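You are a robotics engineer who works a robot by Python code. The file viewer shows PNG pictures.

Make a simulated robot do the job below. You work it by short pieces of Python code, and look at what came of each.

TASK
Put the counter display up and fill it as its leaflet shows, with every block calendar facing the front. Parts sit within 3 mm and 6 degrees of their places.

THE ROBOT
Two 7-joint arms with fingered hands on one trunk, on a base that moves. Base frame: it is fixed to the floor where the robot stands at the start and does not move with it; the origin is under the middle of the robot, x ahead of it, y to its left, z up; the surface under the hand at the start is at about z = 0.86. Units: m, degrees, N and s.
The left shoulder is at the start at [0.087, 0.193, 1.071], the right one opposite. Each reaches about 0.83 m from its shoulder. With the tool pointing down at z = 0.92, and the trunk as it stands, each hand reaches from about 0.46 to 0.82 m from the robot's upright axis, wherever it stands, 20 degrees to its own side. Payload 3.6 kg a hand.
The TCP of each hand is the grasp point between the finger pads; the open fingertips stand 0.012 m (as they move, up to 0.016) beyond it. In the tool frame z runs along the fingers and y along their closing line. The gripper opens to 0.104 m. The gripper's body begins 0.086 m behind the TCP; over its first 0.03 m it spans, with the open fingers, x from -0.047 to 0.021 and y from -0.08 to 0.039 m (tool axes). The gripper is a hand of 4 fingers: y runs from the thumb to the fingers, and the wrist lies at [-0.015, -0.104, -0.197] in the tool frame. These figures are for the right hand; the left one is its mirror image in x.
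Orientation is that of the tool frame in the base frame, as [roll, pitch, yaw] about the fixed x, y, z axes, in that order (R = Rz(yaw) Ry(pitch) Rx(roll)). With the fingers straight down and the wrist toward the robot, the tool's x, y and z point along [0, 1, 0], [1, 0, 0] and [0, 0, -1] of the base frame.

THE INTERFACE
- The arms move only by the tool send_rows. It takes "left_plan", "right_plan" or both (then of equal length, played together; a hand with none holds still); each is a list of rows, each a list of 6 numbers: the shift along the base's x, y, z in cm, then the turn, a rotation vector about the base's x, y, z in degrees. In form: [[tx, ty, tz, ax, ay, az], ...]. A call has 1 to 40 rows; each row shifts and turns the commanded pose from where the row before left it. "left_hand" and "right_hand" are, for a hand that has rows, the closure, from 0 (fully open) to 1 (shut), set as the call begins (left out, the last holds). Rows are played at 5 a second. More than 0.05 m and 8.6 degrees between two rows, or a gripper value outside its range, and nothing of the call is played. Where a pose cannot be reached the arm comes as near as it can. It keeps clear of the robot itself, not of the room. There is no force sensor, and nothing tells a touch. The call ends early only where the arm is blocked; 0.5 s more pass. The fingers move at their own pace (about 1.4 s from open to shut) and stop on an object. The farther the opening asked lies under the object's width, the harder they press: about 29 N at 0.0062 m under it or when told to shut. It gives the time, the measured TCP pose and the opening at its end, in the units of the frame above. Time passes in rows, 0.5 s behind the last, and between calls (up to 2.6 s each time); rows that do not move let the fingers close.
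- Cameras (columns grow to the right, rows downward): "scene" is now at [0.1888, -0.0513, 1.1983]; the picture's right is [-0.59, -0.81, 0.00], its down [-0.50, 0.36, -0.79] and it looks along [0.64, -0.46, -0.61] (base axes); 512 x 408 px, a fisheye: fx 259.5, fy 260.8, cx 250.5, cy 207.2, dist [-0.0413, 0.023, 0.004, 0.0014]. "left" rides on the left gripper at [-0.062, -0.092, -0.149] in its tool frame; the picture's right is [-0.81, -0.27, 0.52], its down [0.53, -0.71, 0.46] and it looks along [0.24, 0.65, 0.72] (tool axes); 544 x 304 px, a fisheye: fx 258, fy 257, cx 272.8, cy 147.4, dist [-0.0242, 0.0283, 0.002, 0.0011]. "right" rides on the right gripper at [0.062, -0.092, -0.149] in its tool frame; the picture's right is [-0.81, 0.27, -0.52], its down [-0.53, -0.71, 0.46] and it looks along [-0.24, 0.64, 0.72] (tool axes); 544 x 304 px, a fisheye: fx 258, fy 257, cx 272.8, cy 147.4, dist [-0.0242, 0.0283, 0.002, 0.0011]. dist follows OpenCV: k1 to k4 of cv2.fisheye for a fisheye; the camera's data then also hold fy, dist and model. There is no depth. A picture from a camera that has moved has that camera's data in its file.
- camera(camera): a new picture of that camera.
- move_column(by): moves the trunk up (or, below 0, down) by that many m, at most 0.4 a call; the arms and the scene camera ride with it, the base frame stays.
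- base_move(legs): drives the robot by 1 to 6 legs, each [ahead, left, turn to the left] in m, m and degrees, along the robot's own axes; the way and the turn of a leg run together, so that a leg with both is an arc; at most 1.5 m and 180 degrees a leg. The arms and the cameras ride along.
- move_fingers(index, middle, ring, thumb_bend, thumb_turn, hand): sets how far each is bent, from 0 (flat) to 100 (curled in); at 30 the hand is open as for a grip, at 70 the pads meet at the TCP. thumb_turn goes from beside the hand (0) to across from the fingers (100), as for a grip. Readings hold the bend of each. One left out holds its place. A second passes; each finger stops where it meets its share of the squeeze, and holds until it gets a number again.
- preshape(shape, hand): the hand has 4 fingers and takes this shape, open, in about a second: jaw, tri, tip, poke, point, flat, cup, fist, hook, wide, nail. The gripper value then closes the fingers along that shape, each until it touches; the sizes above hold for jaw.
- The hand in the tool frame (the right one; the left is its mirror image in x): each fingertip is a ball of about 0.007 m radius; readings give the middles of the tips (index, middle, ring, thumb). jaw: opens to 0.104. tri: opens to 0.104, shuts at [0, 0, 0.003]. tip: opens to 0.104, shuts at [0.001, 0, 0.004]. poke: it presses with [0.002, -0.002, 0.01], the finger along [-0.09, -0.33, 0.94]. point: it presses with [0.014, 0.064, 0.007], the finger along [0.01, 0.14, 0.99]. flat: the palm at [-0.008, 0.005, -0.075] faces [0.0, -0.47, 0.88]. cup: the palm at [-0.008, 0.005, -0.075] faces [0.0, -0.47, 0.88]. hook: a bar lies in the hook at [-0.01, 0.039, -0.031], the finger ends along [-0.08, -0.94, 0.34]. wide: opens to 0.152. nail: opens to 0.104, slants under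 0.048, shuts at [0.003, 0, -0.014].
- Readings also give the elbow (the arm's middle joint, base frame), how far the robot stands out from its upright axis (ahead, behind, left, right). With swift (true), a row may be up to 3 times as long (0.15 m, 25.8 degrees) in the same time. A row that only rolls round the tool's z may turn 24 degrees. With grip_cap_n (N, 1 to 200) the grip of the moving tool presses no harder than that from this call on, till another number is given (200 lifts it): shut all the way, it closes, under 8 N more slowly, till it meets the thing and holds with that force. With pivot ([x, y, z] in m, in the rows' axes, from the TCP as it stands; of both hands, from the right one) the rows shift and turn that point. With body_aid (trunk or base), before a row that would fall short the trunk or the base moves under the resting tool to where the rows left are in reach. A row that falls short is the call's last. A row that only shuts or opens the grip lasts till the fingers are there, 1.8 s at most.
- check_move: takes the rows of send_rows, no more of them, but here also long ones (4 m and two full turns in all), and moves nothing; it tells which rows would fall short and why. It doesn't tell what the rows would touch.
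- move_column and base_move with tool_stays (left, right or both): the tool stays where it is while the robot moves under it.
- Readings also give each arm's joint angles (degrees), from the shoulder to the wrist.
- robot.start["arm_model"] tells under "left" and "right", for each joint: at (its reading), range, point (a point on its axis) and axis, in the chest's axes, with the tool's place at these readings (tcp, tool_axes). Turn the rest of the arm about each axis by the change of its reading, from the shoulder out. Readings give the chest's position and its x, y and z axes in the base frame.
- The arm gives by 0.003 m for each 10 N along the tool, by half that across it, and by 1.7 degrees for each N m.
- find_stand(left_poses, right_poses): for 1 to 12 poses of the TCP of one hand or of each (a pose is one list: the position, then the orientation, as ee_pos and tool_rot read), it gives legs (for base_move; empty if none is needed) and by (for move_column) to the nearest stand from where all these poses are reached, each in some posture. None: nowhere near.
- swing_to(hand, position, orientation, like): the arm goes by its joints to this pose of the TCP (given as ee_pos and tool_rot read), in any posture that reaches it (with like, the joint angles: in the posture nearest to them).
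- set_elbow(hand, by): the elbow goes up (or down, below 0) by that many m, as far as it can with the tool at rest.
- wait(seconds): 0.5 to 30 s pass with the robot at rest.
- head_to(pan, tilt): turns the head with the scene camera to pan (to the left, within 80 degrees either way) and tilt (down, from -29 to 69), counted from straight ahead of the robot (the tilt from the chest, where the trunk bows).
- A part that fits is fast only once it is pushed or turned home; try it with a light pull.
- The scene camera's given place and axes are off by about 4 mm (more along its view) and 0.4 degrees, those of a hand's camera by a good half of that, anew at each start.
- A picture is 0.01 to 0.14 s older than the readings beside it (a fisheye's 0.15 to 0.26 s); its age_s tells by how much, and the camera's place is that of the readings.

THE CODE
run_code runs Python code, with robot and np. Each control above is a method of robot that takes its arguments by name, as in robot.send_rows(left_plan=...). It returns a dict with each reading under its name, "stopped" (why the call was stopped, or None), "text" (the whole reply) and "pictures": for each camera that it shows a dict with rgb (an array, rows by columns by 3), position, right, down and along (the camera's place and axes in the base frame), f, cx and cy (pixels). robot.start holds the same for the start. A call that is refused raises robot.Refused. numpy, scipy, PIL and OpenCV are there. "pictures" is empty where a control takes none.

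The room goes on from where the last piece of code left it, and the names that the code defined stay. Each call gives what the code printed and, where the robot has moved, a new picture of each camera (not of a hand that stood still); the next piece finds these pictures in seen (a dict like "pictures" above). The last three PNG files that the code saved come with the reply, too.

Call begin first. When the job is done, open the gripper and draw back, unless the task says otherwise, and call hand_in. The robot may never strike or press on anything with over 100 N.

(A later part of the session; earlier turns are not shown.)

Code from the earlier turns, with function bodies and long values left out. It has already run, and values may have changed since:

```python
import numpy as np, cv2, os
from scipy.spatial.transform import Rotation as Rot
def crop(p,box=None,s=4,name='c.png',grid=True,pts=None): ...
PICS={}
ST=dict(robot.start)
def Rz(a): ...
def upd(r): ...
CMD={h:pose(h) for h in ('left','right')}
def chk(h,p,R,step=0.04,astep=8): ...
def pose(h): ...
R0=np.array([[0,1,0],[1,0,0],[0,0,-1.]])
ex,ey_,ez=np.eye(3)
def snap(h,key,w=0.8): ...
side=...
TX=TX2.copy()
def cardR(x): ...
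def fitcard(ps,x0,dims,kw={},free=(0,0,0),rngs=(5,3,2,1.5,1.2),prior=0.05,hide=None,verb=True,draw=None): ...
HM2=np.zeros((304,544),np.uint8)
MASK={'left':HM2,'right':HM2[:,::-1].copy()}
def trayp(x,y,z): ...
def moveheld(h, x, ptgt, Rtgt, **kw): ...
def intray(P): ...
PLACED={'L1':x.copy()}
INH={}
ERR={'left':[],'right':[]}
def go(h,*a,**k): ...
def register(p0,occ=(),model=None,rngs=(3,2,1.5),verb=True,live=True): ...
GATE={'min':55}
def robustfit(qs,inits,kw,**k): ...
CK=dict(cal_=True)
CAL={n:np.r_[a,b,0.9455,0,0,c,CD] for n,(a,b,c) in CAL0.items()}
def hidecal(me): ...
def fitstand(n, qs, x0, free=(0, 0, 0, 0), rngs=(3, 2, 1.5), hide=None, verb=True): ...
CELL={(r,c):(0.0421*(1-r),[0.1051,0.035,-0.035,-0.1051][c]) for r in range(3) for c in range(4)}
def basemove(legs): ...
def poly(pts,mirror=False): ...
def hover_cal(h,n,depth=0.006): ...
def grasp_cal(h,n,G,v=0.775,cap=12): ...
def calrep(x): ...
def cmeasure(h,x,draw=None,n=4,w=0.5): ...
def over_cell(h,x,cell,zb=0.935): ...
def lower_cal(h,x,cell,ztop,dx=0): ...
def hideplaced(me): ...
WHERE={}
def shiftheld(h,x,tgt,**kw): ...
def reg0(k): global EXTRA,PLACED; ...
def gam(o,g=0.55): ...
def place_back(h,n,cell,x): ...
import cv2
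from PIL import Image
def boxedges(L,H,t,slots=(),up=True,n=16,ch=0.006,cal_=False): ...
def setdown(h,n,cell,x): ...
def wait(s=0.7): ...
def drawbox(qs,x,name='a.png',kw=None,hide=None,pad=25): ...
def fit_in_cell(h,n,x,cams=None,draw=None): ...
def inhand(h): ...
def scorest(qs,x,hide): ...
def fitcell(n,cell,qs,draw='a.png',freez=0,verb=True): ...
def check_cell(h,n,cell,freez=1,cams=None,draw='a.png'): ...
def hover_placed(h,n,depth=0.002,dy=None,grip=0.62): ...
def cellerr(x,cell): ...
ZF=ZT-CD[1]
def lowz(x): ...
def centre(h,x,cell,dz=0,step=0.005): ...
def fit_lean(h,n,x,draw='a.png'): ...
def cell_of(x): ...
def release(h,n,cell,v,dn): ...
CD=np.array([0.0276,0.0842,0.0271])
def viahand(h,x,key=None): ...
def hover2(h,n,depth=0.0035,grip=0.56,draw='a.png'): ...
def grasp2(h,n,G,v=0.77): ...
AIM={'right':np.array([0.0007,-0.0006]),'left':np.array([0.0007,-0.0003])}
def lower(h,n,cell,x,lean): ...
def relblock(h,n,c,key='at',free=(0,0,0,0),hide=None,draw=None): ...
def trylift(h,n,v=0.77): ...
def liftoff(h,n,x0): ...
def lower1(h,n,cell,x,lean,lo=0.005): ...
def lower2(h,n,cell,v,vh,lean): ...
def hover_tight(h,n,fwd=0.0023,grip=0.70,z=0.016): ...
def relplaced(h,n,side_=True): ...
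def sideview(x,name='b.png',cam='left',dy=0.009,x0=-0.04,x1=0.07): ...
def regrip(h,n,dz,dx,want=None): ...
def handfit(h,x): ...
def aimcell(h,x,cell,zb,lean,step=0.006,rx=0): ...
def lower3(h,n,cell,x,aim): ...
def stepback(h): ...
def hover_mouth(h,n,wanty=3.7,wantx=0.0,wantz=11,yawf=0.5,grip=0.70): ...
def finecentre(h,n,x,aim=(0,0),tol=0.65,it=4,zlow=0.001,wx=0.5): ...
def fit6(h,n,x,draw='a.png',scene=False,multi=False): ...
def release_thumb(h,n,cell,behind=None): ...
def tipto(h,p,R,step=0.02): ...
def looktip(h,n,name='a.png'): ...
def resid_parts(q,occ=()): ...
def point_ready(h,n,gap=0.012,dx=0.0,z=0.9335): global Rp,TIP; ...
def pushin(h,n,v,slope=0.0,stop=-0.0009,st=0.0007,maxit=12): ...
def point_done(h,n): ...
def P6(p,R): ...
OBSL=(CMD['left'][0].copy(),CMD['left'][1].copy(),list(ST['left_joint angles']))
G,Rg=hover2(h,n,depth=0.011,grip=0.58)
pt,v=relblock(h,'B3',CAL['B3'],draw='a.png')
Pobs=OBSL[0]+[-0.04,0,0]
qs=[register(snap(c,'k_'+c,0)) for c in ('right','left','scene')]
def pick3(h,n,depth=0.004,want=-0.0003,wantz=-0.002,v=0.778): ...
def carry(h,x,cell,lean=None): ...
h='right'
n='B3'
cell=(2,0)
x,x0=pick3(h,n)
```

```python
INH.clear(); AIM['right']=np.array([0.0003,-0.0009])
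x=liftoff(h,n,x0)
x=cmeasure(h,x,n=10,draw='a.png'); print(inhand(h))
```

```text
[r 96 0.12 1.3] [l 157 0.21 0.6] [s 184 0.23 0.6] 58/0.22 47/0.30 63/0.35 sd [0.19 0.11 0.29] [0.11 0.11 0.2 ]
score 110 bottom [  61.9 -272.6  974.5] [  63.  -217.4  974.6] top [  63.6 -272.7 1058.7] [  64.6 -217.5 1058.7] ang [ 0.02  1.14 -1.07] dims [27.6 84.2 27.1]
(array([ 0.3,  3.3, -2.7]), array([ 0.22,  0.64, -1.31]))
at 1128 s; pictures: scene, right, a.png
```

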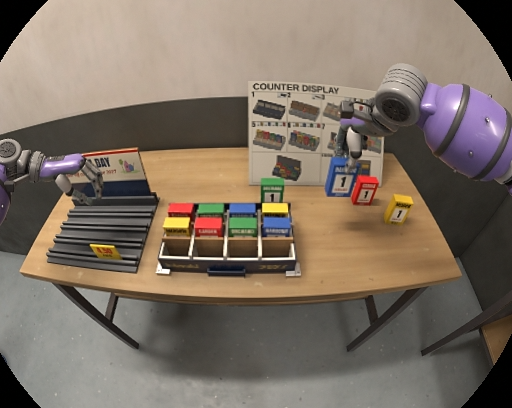

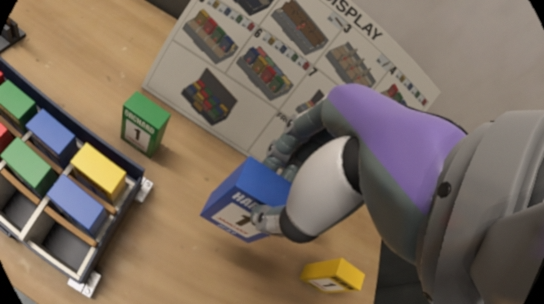

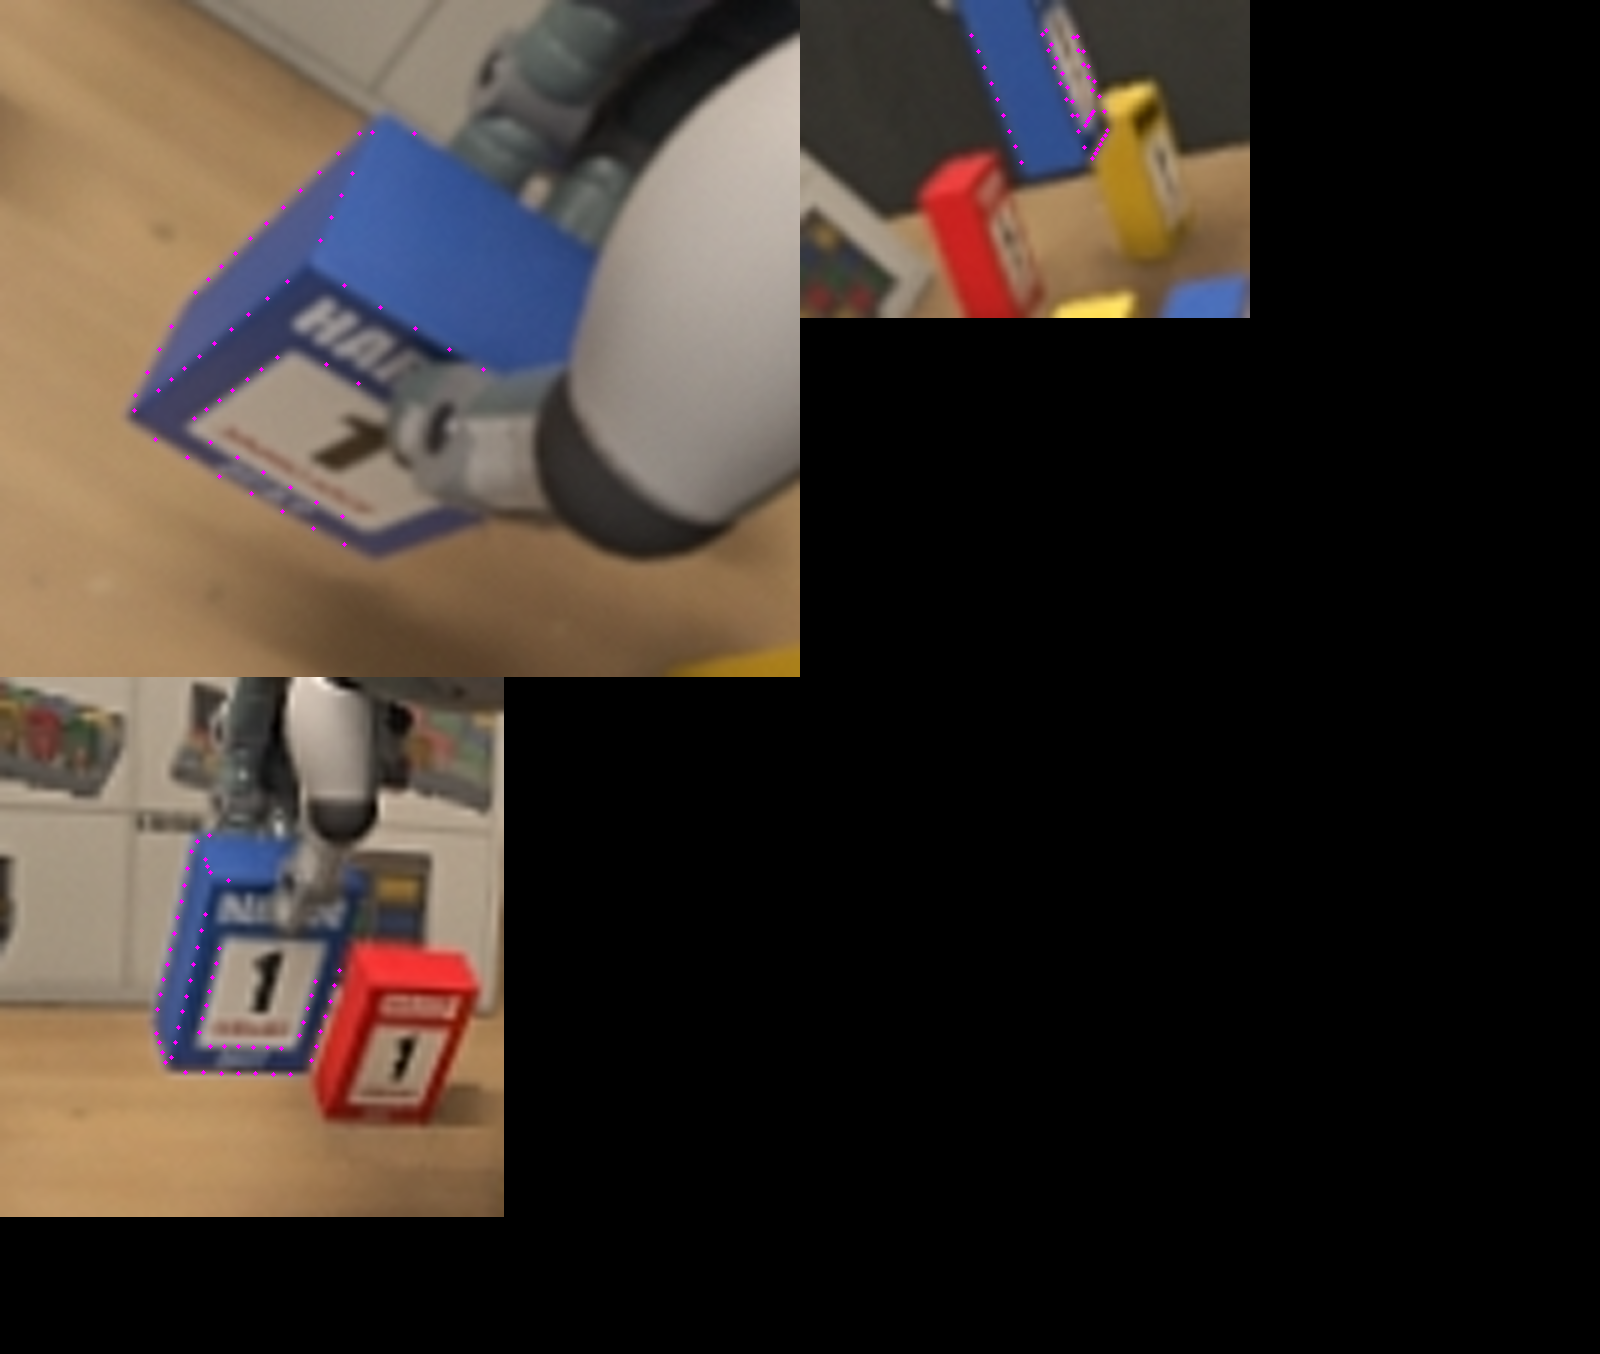

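```python
x,lean=carry(h,x,cell)
assert abs(x[3])<1.3 and abs(x[4]+lean)<1.0
v,vh=lower1(h,n,cell,x,2.5); sideview(vh)
```

```text
[r 113 0.16 1.4] [l 104 0.21 0.2] [s 174 0.24 0.4] 56/0.36 63/0.73 57/0.39 sd [0.13 0.11 0.18] [0.13 0.11 0.17]
score 94 bottom [-44.   73.2 970.6] [-43.  128.4 969.5] top [ -42.9   74.9 1054.8] [ -41.9  130.  1053.7] ang [-1.15  0.73 -1.05] dims [27.6 84.2 27.1]
   (array([ 0.3,  3.5, -2.9]), array([-0.85,  1.21, -2.11]))
lean 3.8
[r 104 0.16 0.6] [l 70 0.27 0.3] [s 149 0.22 0.3] 60/0.29 59/0.63 51/0.39 sd [0.16 0.09 0.24] [0.1  0.12 0.17]
score 94 bottom [-42.1  77.6 935.1] [-42.4 132.8 935.4] top [ -47.7   77.2 1019.1] [ -48.1  132.4 1019.4] ang [ 0.24 -3.84  0.36] dims [27.6 84.2 27.1]
   [ -0.1   0.1 935.3] (array([ 0.4,  3.5, -2.9]), array([-0.91,  1.14, -2.07]))
[r 108 0.13 0.8] [l 66 0.26 0.5] [s 145 0.20 0.2] 59/0.30 60/0.52 43/0.39 sd [0.15 0.13 0.2 ] [0.13 0.11 0.18]
score 92 bottom [-41.1  76.1 927.4] [-41.2 131.3 927.4] top [ -46.8   76.2 1011.5] [ -46.9  131.4 1011.4] ang [-0.03 -3.87  0.11] dims [27.6 84.2 27.1]
   [  1.   -1.4 927.4] (array([ 0.6,  3.4, -3.2]), array([-1.02,  1.13, -1.77])) 0.0258
TCP-top [-2.2 -1.3 -3.4]
  fixed-tilt foot [  0.9  -1.  869.4] low 5.4 | free [ -0.2  -0.8 869. ] [ 0.2 -2.9] vs [-0.  -3.9] yaw 1.1 w 0.0258 sc 30
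  via hand: foot [  0.6  -0.7 869.9] low 6.0 [ 0.  -3.9] yaw 0.1 | TCP z err 2.0
at 1141 s; pictures: scene, right, a.png, b.png
```

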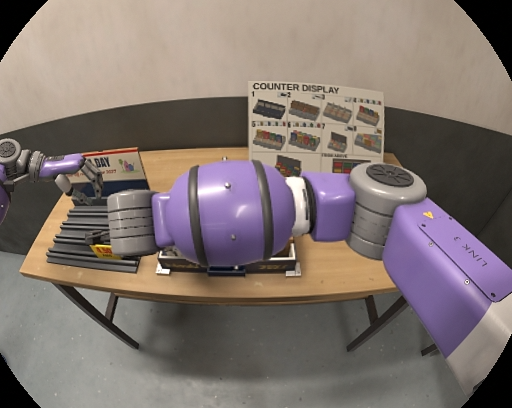

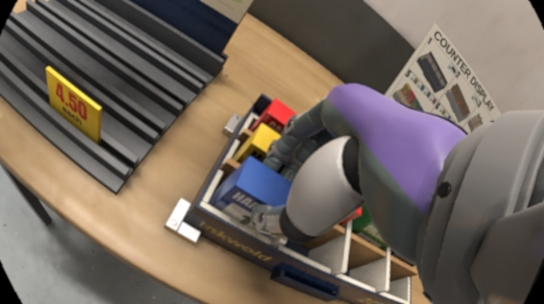

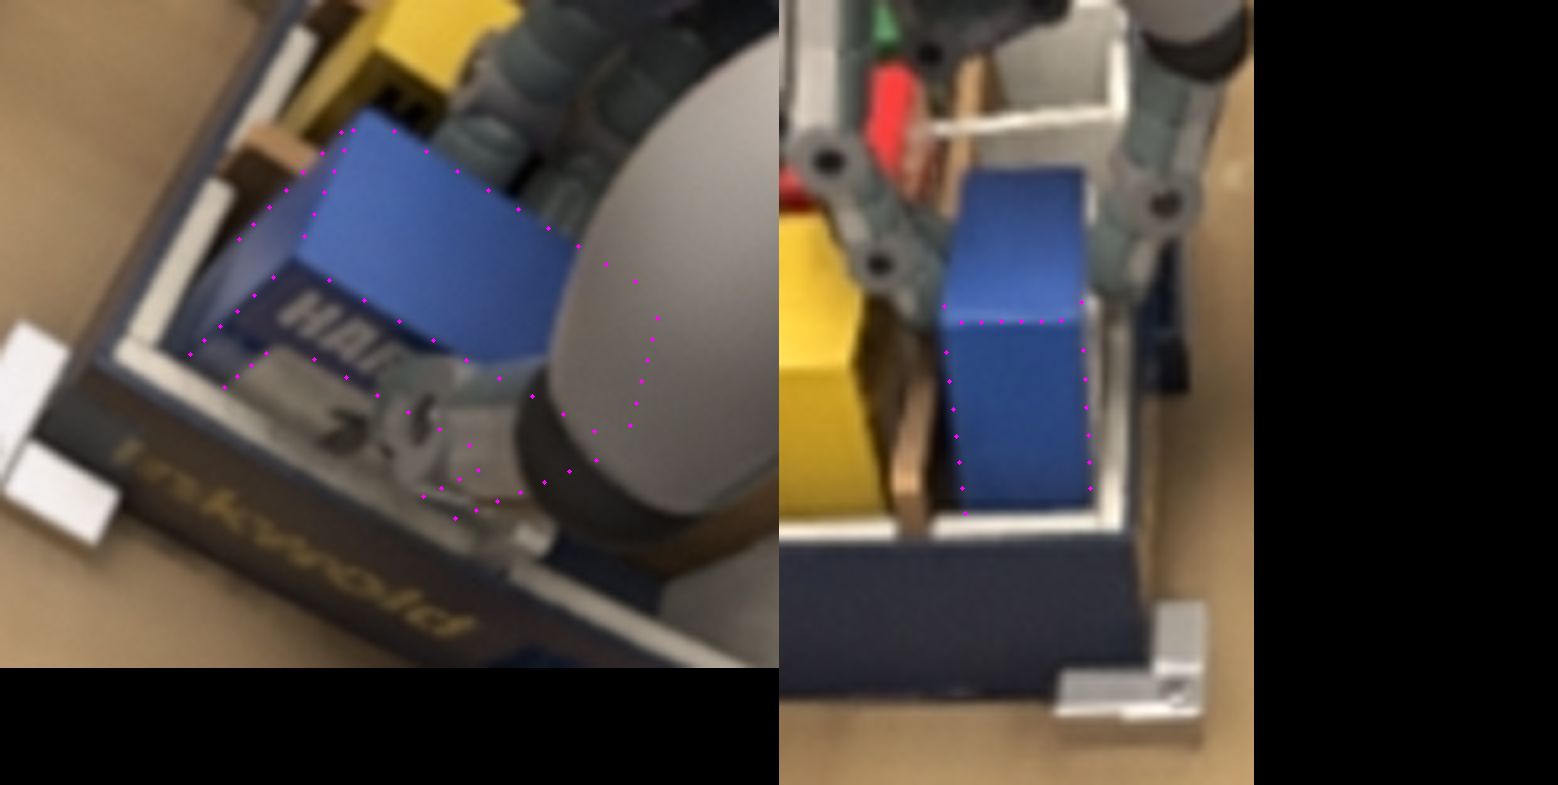

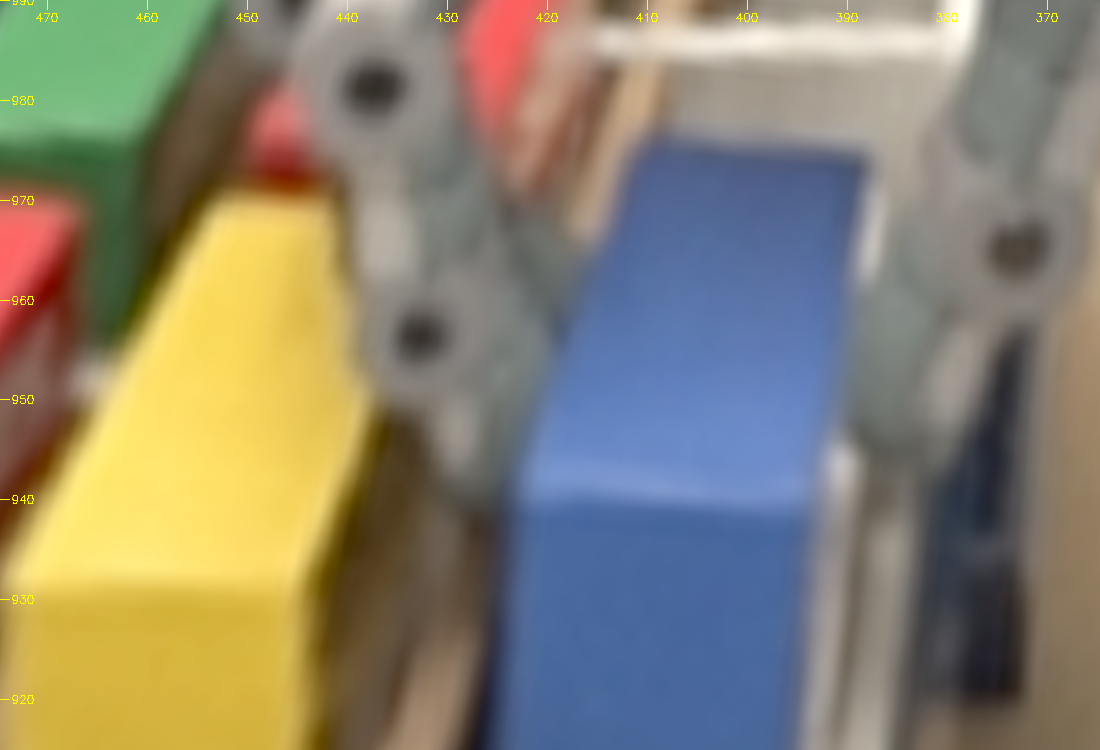

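```python
def behind(n):
    q=register(PICS['k_left'],verb=False); c=PLACED[n]
    v=fitcard([q],c,c[6:],CK,rngs=(2,1.5),hide=hideplaced(n),verb=False,prior=np.array([0.1,3,3,3,0.1,3,1,1,1]))
    print('   ',n,'top x %.1f ry %.1f'%((intray(v[:3])[0,0]-CELL[WHERE[n]][0])*1000,v[4]))
behind('Y2'); x=vh
for dz in (0.0025,0.002):
    go(h,CMD[h][0]+[-0.0002,0,-dz],step=0.001,quiet=True); x=x.copy(); x[2]-=dz
    v,v6=fit_lean(h,n,x); x=viahand(h,x); behind('Y2')
sideview(x)
```

```text
Y2 top x 0.1 ry 1.2
  fixed-tilt foot [ -0.   -1.8 866.8] low 2.9 | free [ -3.1  -0.5 865.9] [ 1.  -1.9] vs [ 0.  -3.9] yaw 0.9 w 0.0258 sc 31
  via hand: foot [ -0.4  -1.5 867.1] low 3.2 [ 0.  -3.8] yaw 0.1 | TCP z err 0.5
    Y2 top x 0.2 ry 1.5
  fixed-tilt foot [ -0.7  -1.7 866.5] low 2.6 | free [ -1.6  -1.7 866.2] [-0. -3.] vs [ 0.  -3.8] yaw -0.0 w 0.0258 sc 29
  via hand: foot [ -0.2  -1.3 866.6] low 2.7 [-0.  -3.9] yaw 0.1 | TCP z err 2.2
    Y2 top x -0.0 ry 0.8
at 1144 s; pictures: scene, right, a.png, b.png
```

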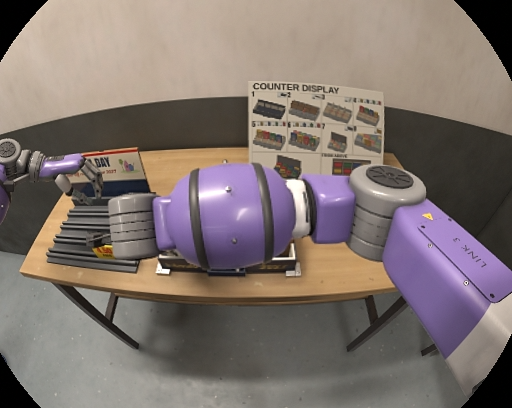

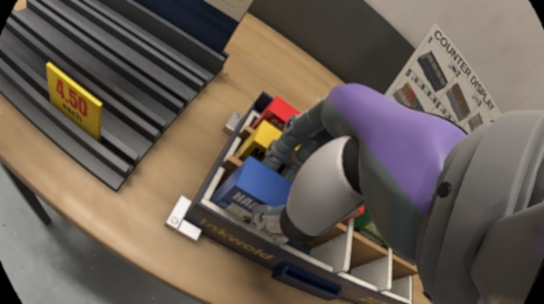

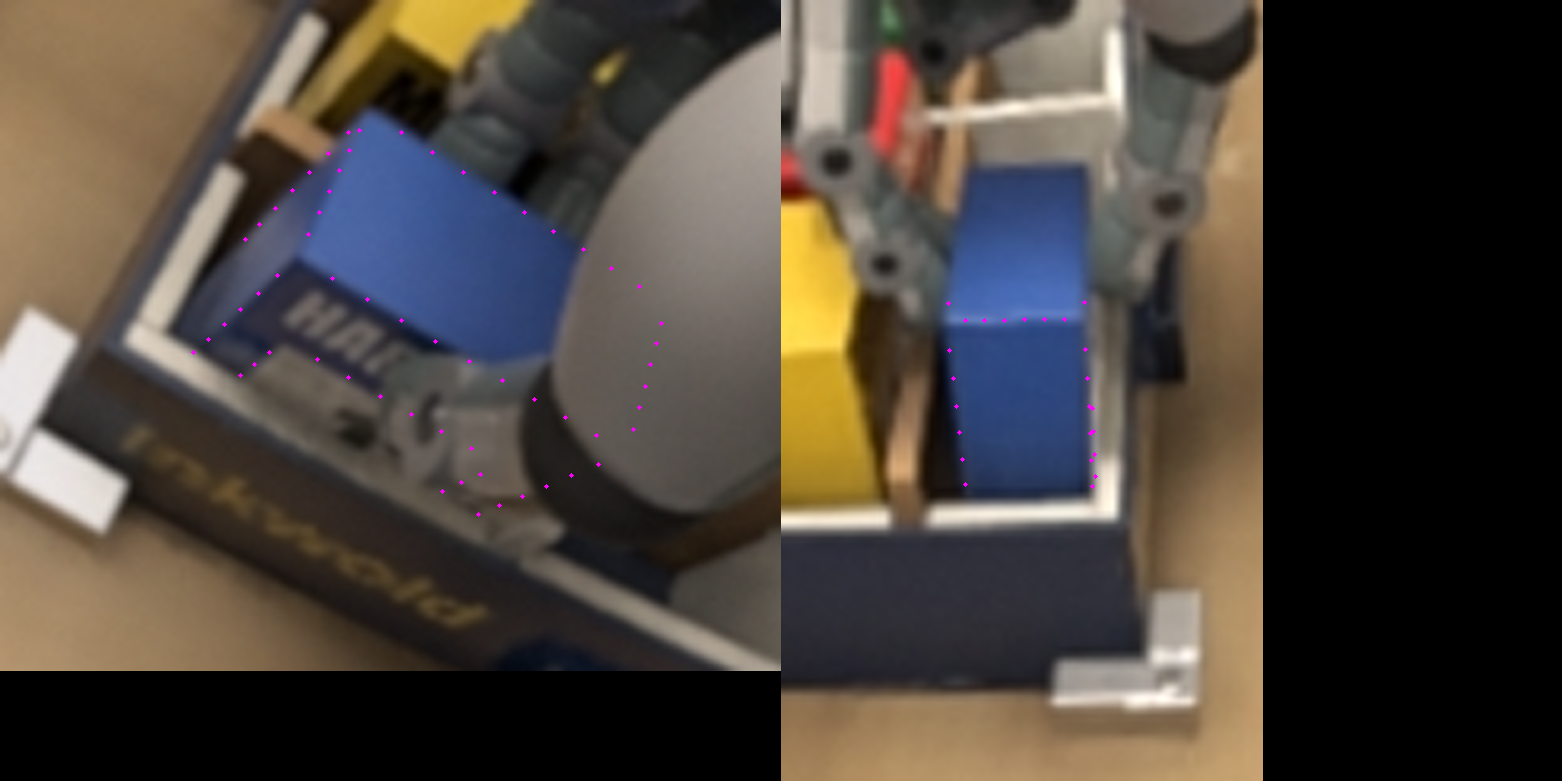

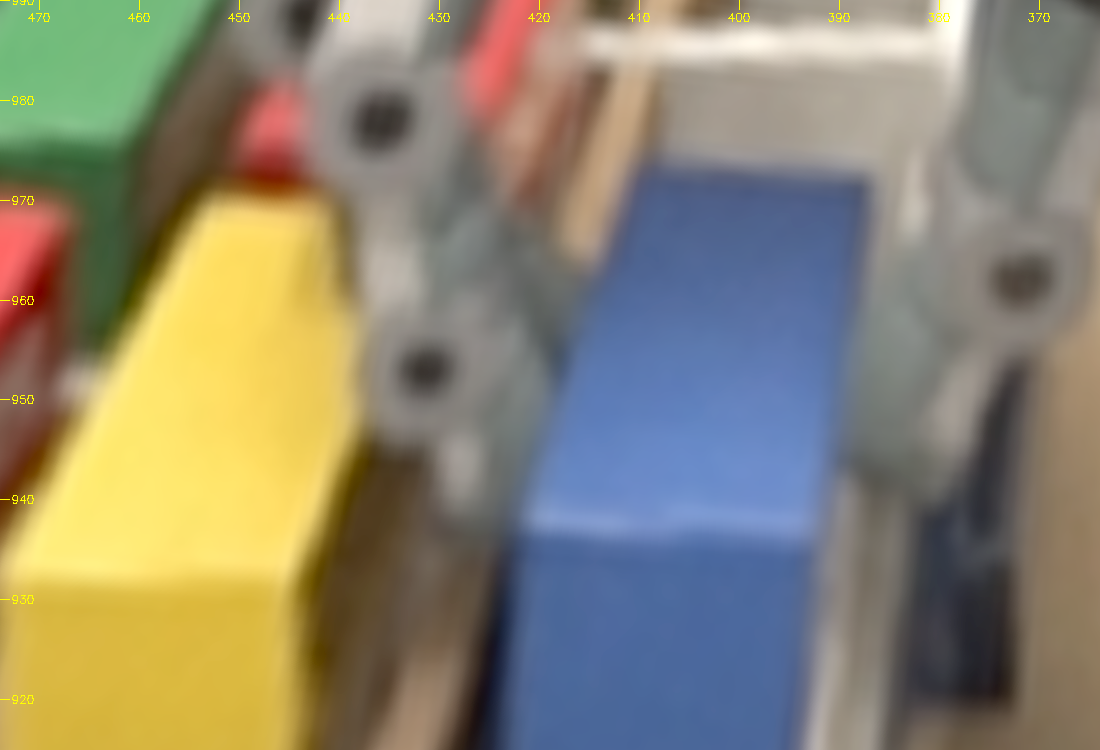

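```python
print(pose(h), CMD[h])
```

```text
(array([0.4016, 0.2372, 0.947 ]), array([[-0.0471,  0.9942,  0.0966],
       [ 0.9987,  0.045 ,  0.0237],
       [ 0.0192,  0.0976, -0.995 ]])) (array([0.4041, 0.238 , 0.9448]), array([[-0.0455,  0.9942,  0.0979],
       [ 0.9988,  0.0437,  0.0204],
       [ 0.016 ,  0.0988, -0.995 ]]))
at 1144 s; pictures: none, as the robot has not moved
```

```python
go(h,CMD[h][0]+[0,0,0.004],step=0.002,quiet=True); wait(0.5)
print(np.round((pose(h)[0]-CMD[h][0])*1000,1), np.round(np.array(ERR[h][-8:])[:,:3]*1000,1))
x=x.copy(); x[2]+=0.002
v,v6=fit_lean(h,n,x); vh=viahand(h,x)
print(np.round((pose(h)[0]-CMD[h][0])*1000,1))
```

```text
[-1.7 -0.2  1.2] [[-1.6  1.1 -1.3]
 [-2.1  0.5 -0.1]
 [-2.3 -0.5  1.1]
 [-2.2 -0.2  1.3]
 [-1.3 -0.7  1.7]
 [-2.4 -1.   0.5]
 [-2.4 -0.9  2.2]
 [-1.8 -0.2  1.1]]
  fixed-tilt foot [ -0.1  -2.6 868.5] low 4.5 | free [ -1.8  -3.1 868.4] [-0.4 -2.2] vs [-0.  -3.9] yaw 0.5 w 0.0258 sc 28
  via hand: foot [ -0.3  -1.4 869.4] low 5.5 [-0.  -3.8] yaw 0.1 | TCP z err 1.2
[-1.7 -0.2  1.2]
at 1146 s; pictures: scene, a.png
```

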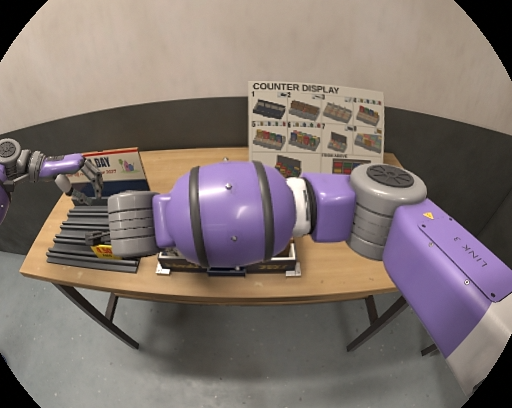

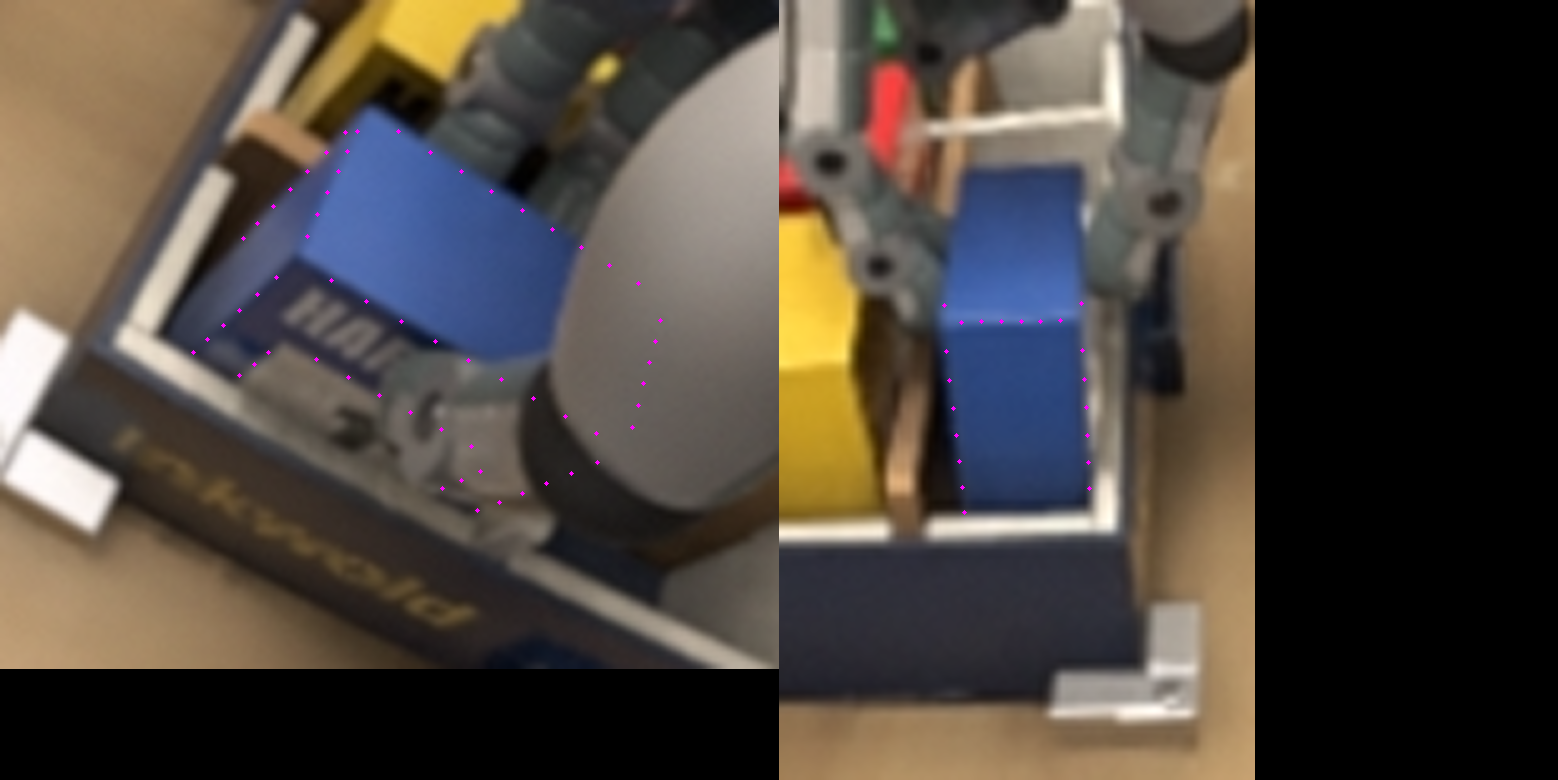

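```python
x=vh.copy()
tx,ty=CELL[cell]; R=Rz(TX[2])@Rot.from_rotvec(np.radians([0,-5.1,0])).as_matrix()
foot=x[:3]-cardR(x)@[0,0,x[7]]
print(intray(foot)[0]-[tx,ty,0])
x=moveheld(h,x,foot+[0.0007,0.0006,0]+R@[0,0,x[7]],R,step=0.001,astep=0.5,quiet=True)
wait(0.5); snap(h,'k_right',0); vh=viahand(h,x)
go(h,CMD[h][0]+[0,0,-0.003],step=0.0015,quiet=True); x=vh.copy(); x[2]-=0.003
v,v6=fit_lean(h,n,x); vh=viahand(h,x)
print(np.round((pose(h)[0]-CMD[h][0])*1000,1))
```

```text
[-0.0003 -0.0014  0.8694]
  via hand: foot [  0.8  -0.4 869.5] low 5.2 [-0.  -5.3] yaw 0.1 | TCP z err 2.3
  fixed-tilt foot [  1.   -0.7 866.4] low 2.2 | free [ -2.7   1.3 865.2] [ 1.5 -2.5] vs [-0.  -5.3] yaw -0.0 w 0.0257 sc 27
  via hand: foot [  0.9  -0.4 866.4] low 2.1 [-0.  -5.2] yaw 0.1 | TCP z err 0.0
[-1.4  0.2  0. ]
at 1149 s; pictures: scene, right, a.png
```

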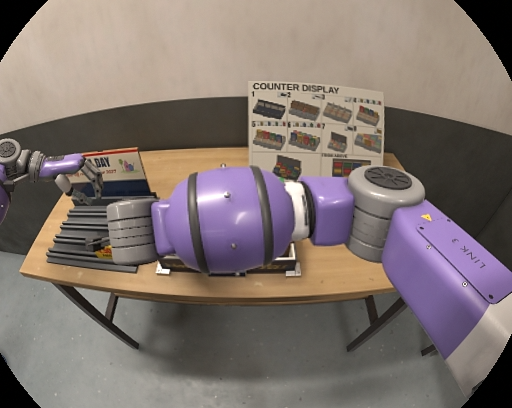

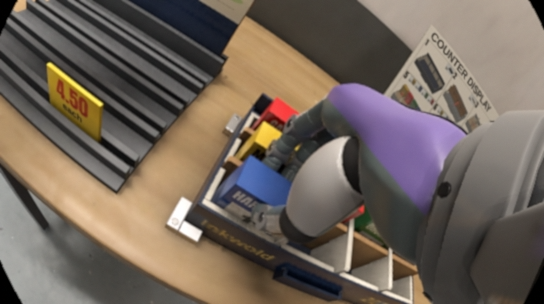

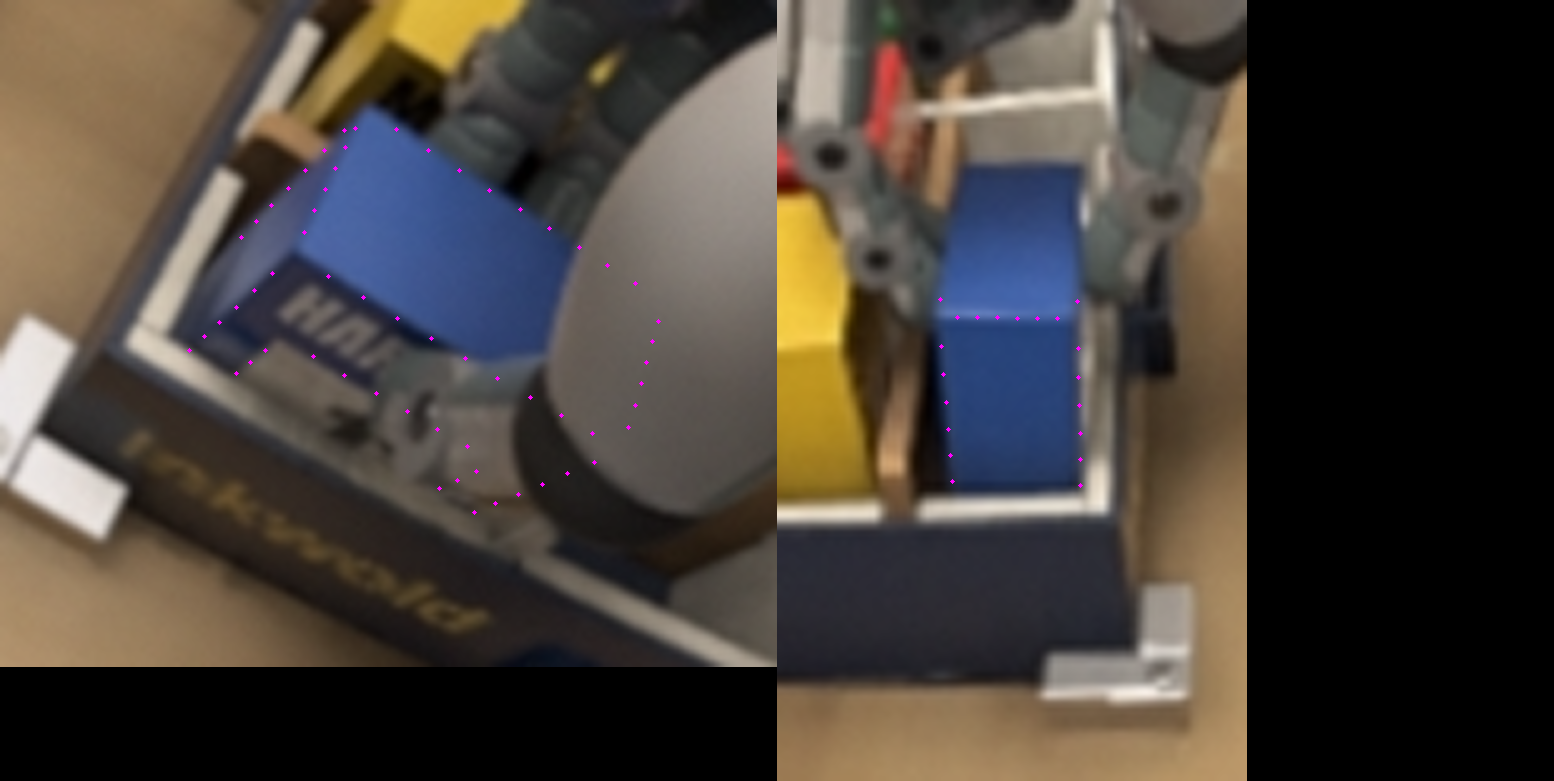

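```python
go(h,CMD[h][0]+[0,0,-0.0025],step=0.001,quiet=True); x=vh.copy(); x[2]-=0.002
v,v6=fit_lean(h,n,x,draw=None); vh=viahand(h,x)
print(np.round((pose(h)[0]-CMD[h][0])*1000,1))
```

```text
fixed-tilt foot [  0.3  -0.7 866.2] low 1.9 | free [  0.1  -0.5 865.8] [ 0.2 -4.8] vs [-0.  -5.2] yaw 0.1 w 0.0259 sc 32
  via hand: foot [  0.5  -0.4 865.9] low 1.6 [-0.  -5.4] yaw 0.1 | TCP z err 3.4
[-1.7 -0.3  3.4]
at 1150 s; pictures: scene
```

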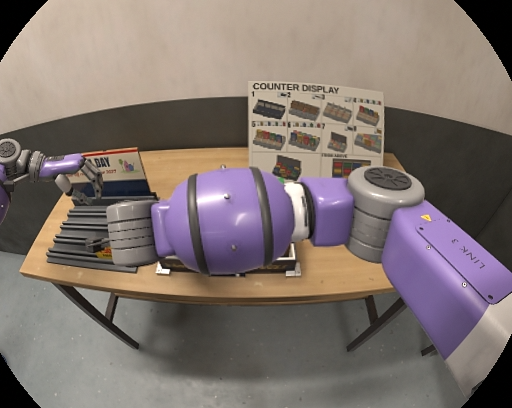

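```python
q=register(PICS['k_left'],[vh],verb=False)
P,Rr=pose(h); tips=np.array(ST['right_fingertips']) if not isinstance(ST['right_fingertips'],dict) else np.array(list(ST['right_fingertips'].values()))
print(ST['right_fingertips'])
y2=PLACED['Y2']; print(y2, ZF)
```

```text
[[0.0092, 0.0212, 0.004], [-0.009, 0.0197, 0.0041], [-0.0247, -0.0038, -0.066], [0.0015, -0.0177, 0.0023]]
[0.4516 0.2411 0.9475 0.     0.     0.4043 0.0276 0.0842 0.0271] 0.863
at 1150 s; pictures: none, as the robot has not moved
```

```python
behind('Y2')
q=register(PICS['k_left'],[vh],verb=False)
ims=[]
for dy in (0.009,-0.009):
    Y=P[1]+dy
    im=gam(side(q,Y,vh[0]-0.04,vh[0]+0.06,0.9,0.99,res=0.00012),0.7).copy()
    ex=y2[0]-0.0138
    cv2.drawMarker(im,(int((ex-(vh[0]-0.04))/0.00012),int((0.99-y2[2])/0.00012)),(255,0,255),cv2.MARKER_CROSS,15,1)
    ims.append(im)
Image.fromarray(np.hstack(ims)).save('b.png')
```

```text
Y2 top x -1.1 ry 1.1
at 1150 s; pictures: b.png
```

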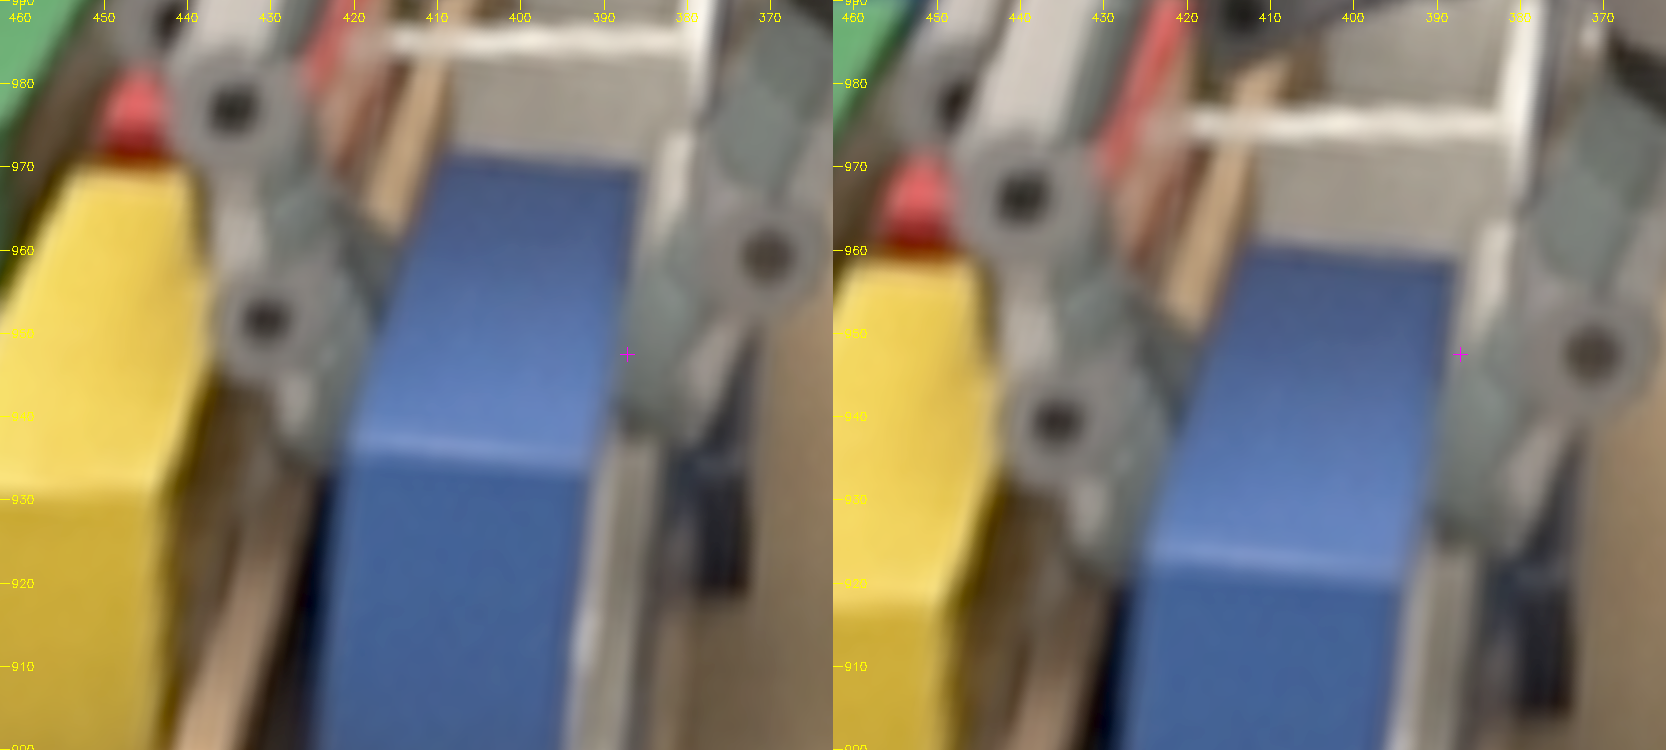

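```python
go(h,CMD[h][0]+[0,0,0.001],step=0.001,quiet=True)
v=release_thumb(h,n,cell)
```

```text
Traceback (most recent call last):
  File "code174", line 8, in release_thumb
    stepback(h); v=check_cell(h,n,cell)
                   ~~~~~~~~~~^^^^^^^^^^
  File "code119", line 19, in check_cell
    qs=[register(snap(c,'k_'+c,0),[x0],verb=False) for c in (cams or (h,o))]
        ~~~~~~~~^^^^^^^^^^^^^^^^^^^^^^^^^^^^^^^^^^
  File "code71", line 21, in register
    for n,m in [('tray',traymodel(TX))]+list(EXTRA.items()):
                        ~~~~~~~~~^^^^
  File "code17", line 52, in traymodel
    o=np.array(out); R=Rz(yaw)
ValueError: setting an array element with a sequence. The requested array has an inhomogeneous shape after 1 dimensions. The detected shape was (184,) + inhomogeneous part.
at 1156 s; pictures: scene, right
```

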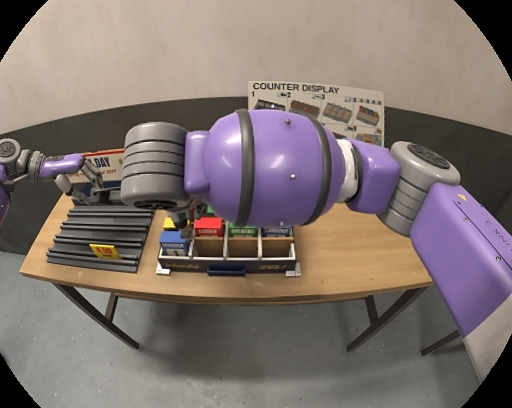

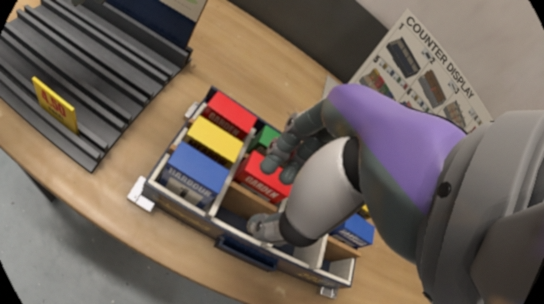

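```python
ex=np.array([1.,0,0]); print(ey_,ez)
import dis, types
def gl(code):
    s={i.argval for i in dis.get_instructions(code) if i.opname=='LOAD_GLOBAL'}
    for c in code.co_consts:
        if isinstance(c,types.CodeType): s|=gl(c)
    return s
USED=set()
for k_,f_ in list(globals().items()):
    if isinstance(f_,types.FunctionType) and f_.__code__.co_filename.startswith('code'): USED|=gl(f_.__code__)
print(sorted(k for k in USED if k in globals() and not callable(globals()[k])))
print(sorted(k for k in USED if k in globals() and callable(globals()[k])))
v=check_cell(h,n,cell)
qs=[register(PICS['k_'+c],verb=False) for c in ('right','left')]
PLACED['Y2']=fitcell('Y2',(1,0),qs,draw=None,freez=1)
```

```text
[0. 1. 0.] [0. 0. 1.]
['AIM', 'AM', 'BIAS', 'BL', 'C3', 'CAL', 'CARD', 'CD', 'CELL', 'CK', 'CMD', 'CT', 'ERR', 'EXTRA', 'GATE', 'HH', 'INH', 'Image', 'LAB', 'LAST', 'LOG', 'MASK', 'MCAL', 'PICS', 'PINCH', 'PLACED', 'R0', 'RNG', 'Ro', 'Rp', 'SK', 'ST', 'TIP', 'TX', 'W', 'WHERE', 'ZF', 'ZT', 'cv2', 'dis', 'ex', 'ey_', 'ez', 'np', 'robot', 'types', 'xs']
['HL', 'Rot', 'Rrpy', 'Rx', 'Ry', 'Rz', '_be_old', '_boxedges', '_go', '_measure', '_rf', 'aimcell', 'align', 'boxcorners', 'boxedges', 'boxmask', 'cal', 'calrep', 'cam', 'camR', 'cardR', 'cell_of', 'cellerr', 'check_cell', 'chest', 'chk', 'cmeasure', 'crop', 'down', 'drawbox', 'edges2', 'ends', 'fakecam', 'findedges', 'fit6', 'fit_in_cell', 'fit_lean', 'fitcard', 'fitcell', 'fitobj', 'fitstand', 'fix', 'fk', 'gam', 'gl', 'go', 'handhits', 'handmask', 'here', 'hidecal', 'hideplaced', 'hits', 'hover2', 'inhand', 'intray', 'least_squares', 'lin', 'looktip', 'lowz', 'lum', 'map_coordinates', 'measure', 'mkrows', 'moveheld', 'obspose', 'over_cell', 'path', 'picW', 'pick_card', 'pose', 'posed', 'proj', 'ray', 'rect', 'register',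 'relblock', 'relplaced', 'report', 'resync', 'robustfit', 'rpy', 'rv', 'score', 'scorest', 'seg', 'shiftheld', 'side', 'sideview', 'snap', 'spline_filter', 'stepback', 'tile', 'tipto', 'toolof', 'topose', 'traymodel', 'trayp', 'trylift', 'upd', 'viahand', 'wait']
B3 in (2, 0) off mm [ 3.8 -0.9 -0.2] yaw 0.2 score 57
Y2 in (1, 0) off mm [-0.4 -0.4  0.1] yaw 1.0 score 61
at 1157 s; pictures: scene, a.png
```

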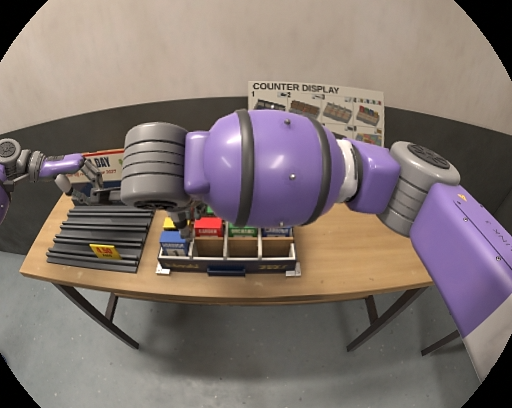

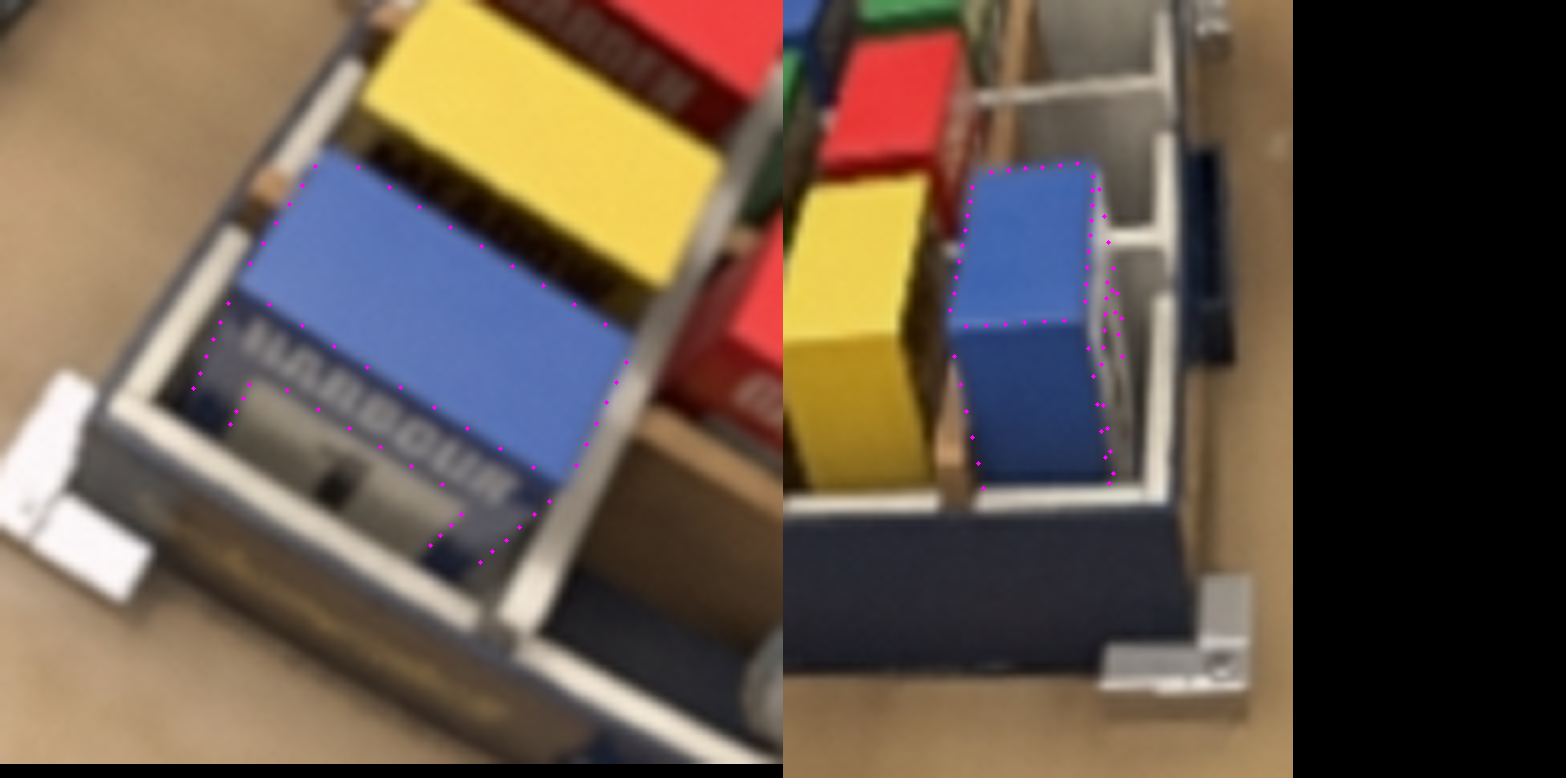

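```python
c_=PLACED['B3']; Rs=Rz(90+TX[2])@R0
print(Rs.round(2))
print(chk('right',c_[:3]+[0,0,0.07],Rs)); print(chk('right',c_[:3]+[0,0,-0.004],Rs))
print(ST['right_joints'] if 'right_joints' in ST else [k for k in ST])
```

```text
[[-1.   -0.01  0.  ]
 [-0.01  1.    0.  ]
 [ 0.    0.   -1.  ]]
every row is in reach
right fingertips at the last pose, as now bent (base frame): [[0.47, -0.1, 1.015], [0.484, -0.112, 1.015], [0.474, -0.145, 1.074], [0.443, -0.141, 1.016]]
every row is in reach
right fingertips at the last pose, as now bent (base frame): [[0.47, -0.1, 0.941], [0.484, -0.112, 0.941], [0.474, -0.145, 1.0], [0.443, -0.141, 0.942]]
['stopped', 'text', 'clock', 'left_ee_pos', 'left_tool_rot', 'left_gripper_width', 'left_shape', 'left_bend', 'left_fingertips', 'left_joint angles', 'left_elbow', 'right_ee_pos', 'right_tool_rot', 'right_gripper_width', 'right_shape', 'right_bend', 'right_fingertips', 'right_joint angles', 'right_elbow', 'trunk travel left (down, up)', 'robot x, y, heading', 'stands out', 'chest position', 'chest axes', 'head pan, tilt', 'pictures', 'arm_model', "right joints allow a turn about the tool's z of", "left joints allow a turn about the tool's z of", 'right hand out of reach, approached as far as the arm can']
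at 1157 s; pictures: scene
```

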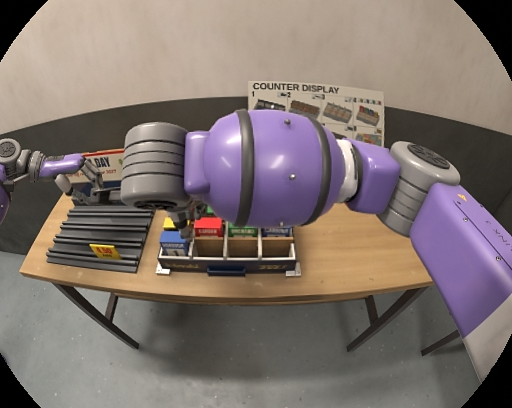

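```python
go(h,c_[:3]+[0,0,0.075],Rs,grip=0.3,quiet=True)
print(ST['right_joint angles'],ST['right_fingertips'])
go(h,c_[:3]+[0,0,0.045],quiet=True); go(h,c_[:3]+[0,0,0.03],step=0.008,quiet=True); go(h,c_[:3]+[0,0,0.02],step=0.005,quiet=True)
print(np.round(np.array(ERR[h][-4:])*[1e3,1e3,1e3,1,1,1],1))
pt_,v=relblock(h,n,c_,hide=hideplaced(n),draw='a.png'); print(np.round(pt_*1000,1))
snap('left','k_left',0); crop(PICS['k_left'],s=3,name='b.png',grid=False);
```

```text
[102.9, 6.5, -76.3, 78.7, 91.0, -65.6, -22.4] [[0.0087, 0.0426, 0.0041], [-0.0083, 0.0425, 0.0037], [-0.0252, -0.0068, -0.0552], [-0.0001, -0.0454, 0.0036]]
[[-2.6  1.   1.1  0.  -0.1  0.4]
 [-2.2 -0.4  1.3 -0.1 -0.1  0.1]
 [-1.4  0.7  2.  -0.1 -0.1  0.1]
 [-0.5 -0.9  2.  -0.1 -0.1  0.1]]
[-1.   2.2 22.2]
at 1163 s; pictures: scene, right, a.png, b.png
```

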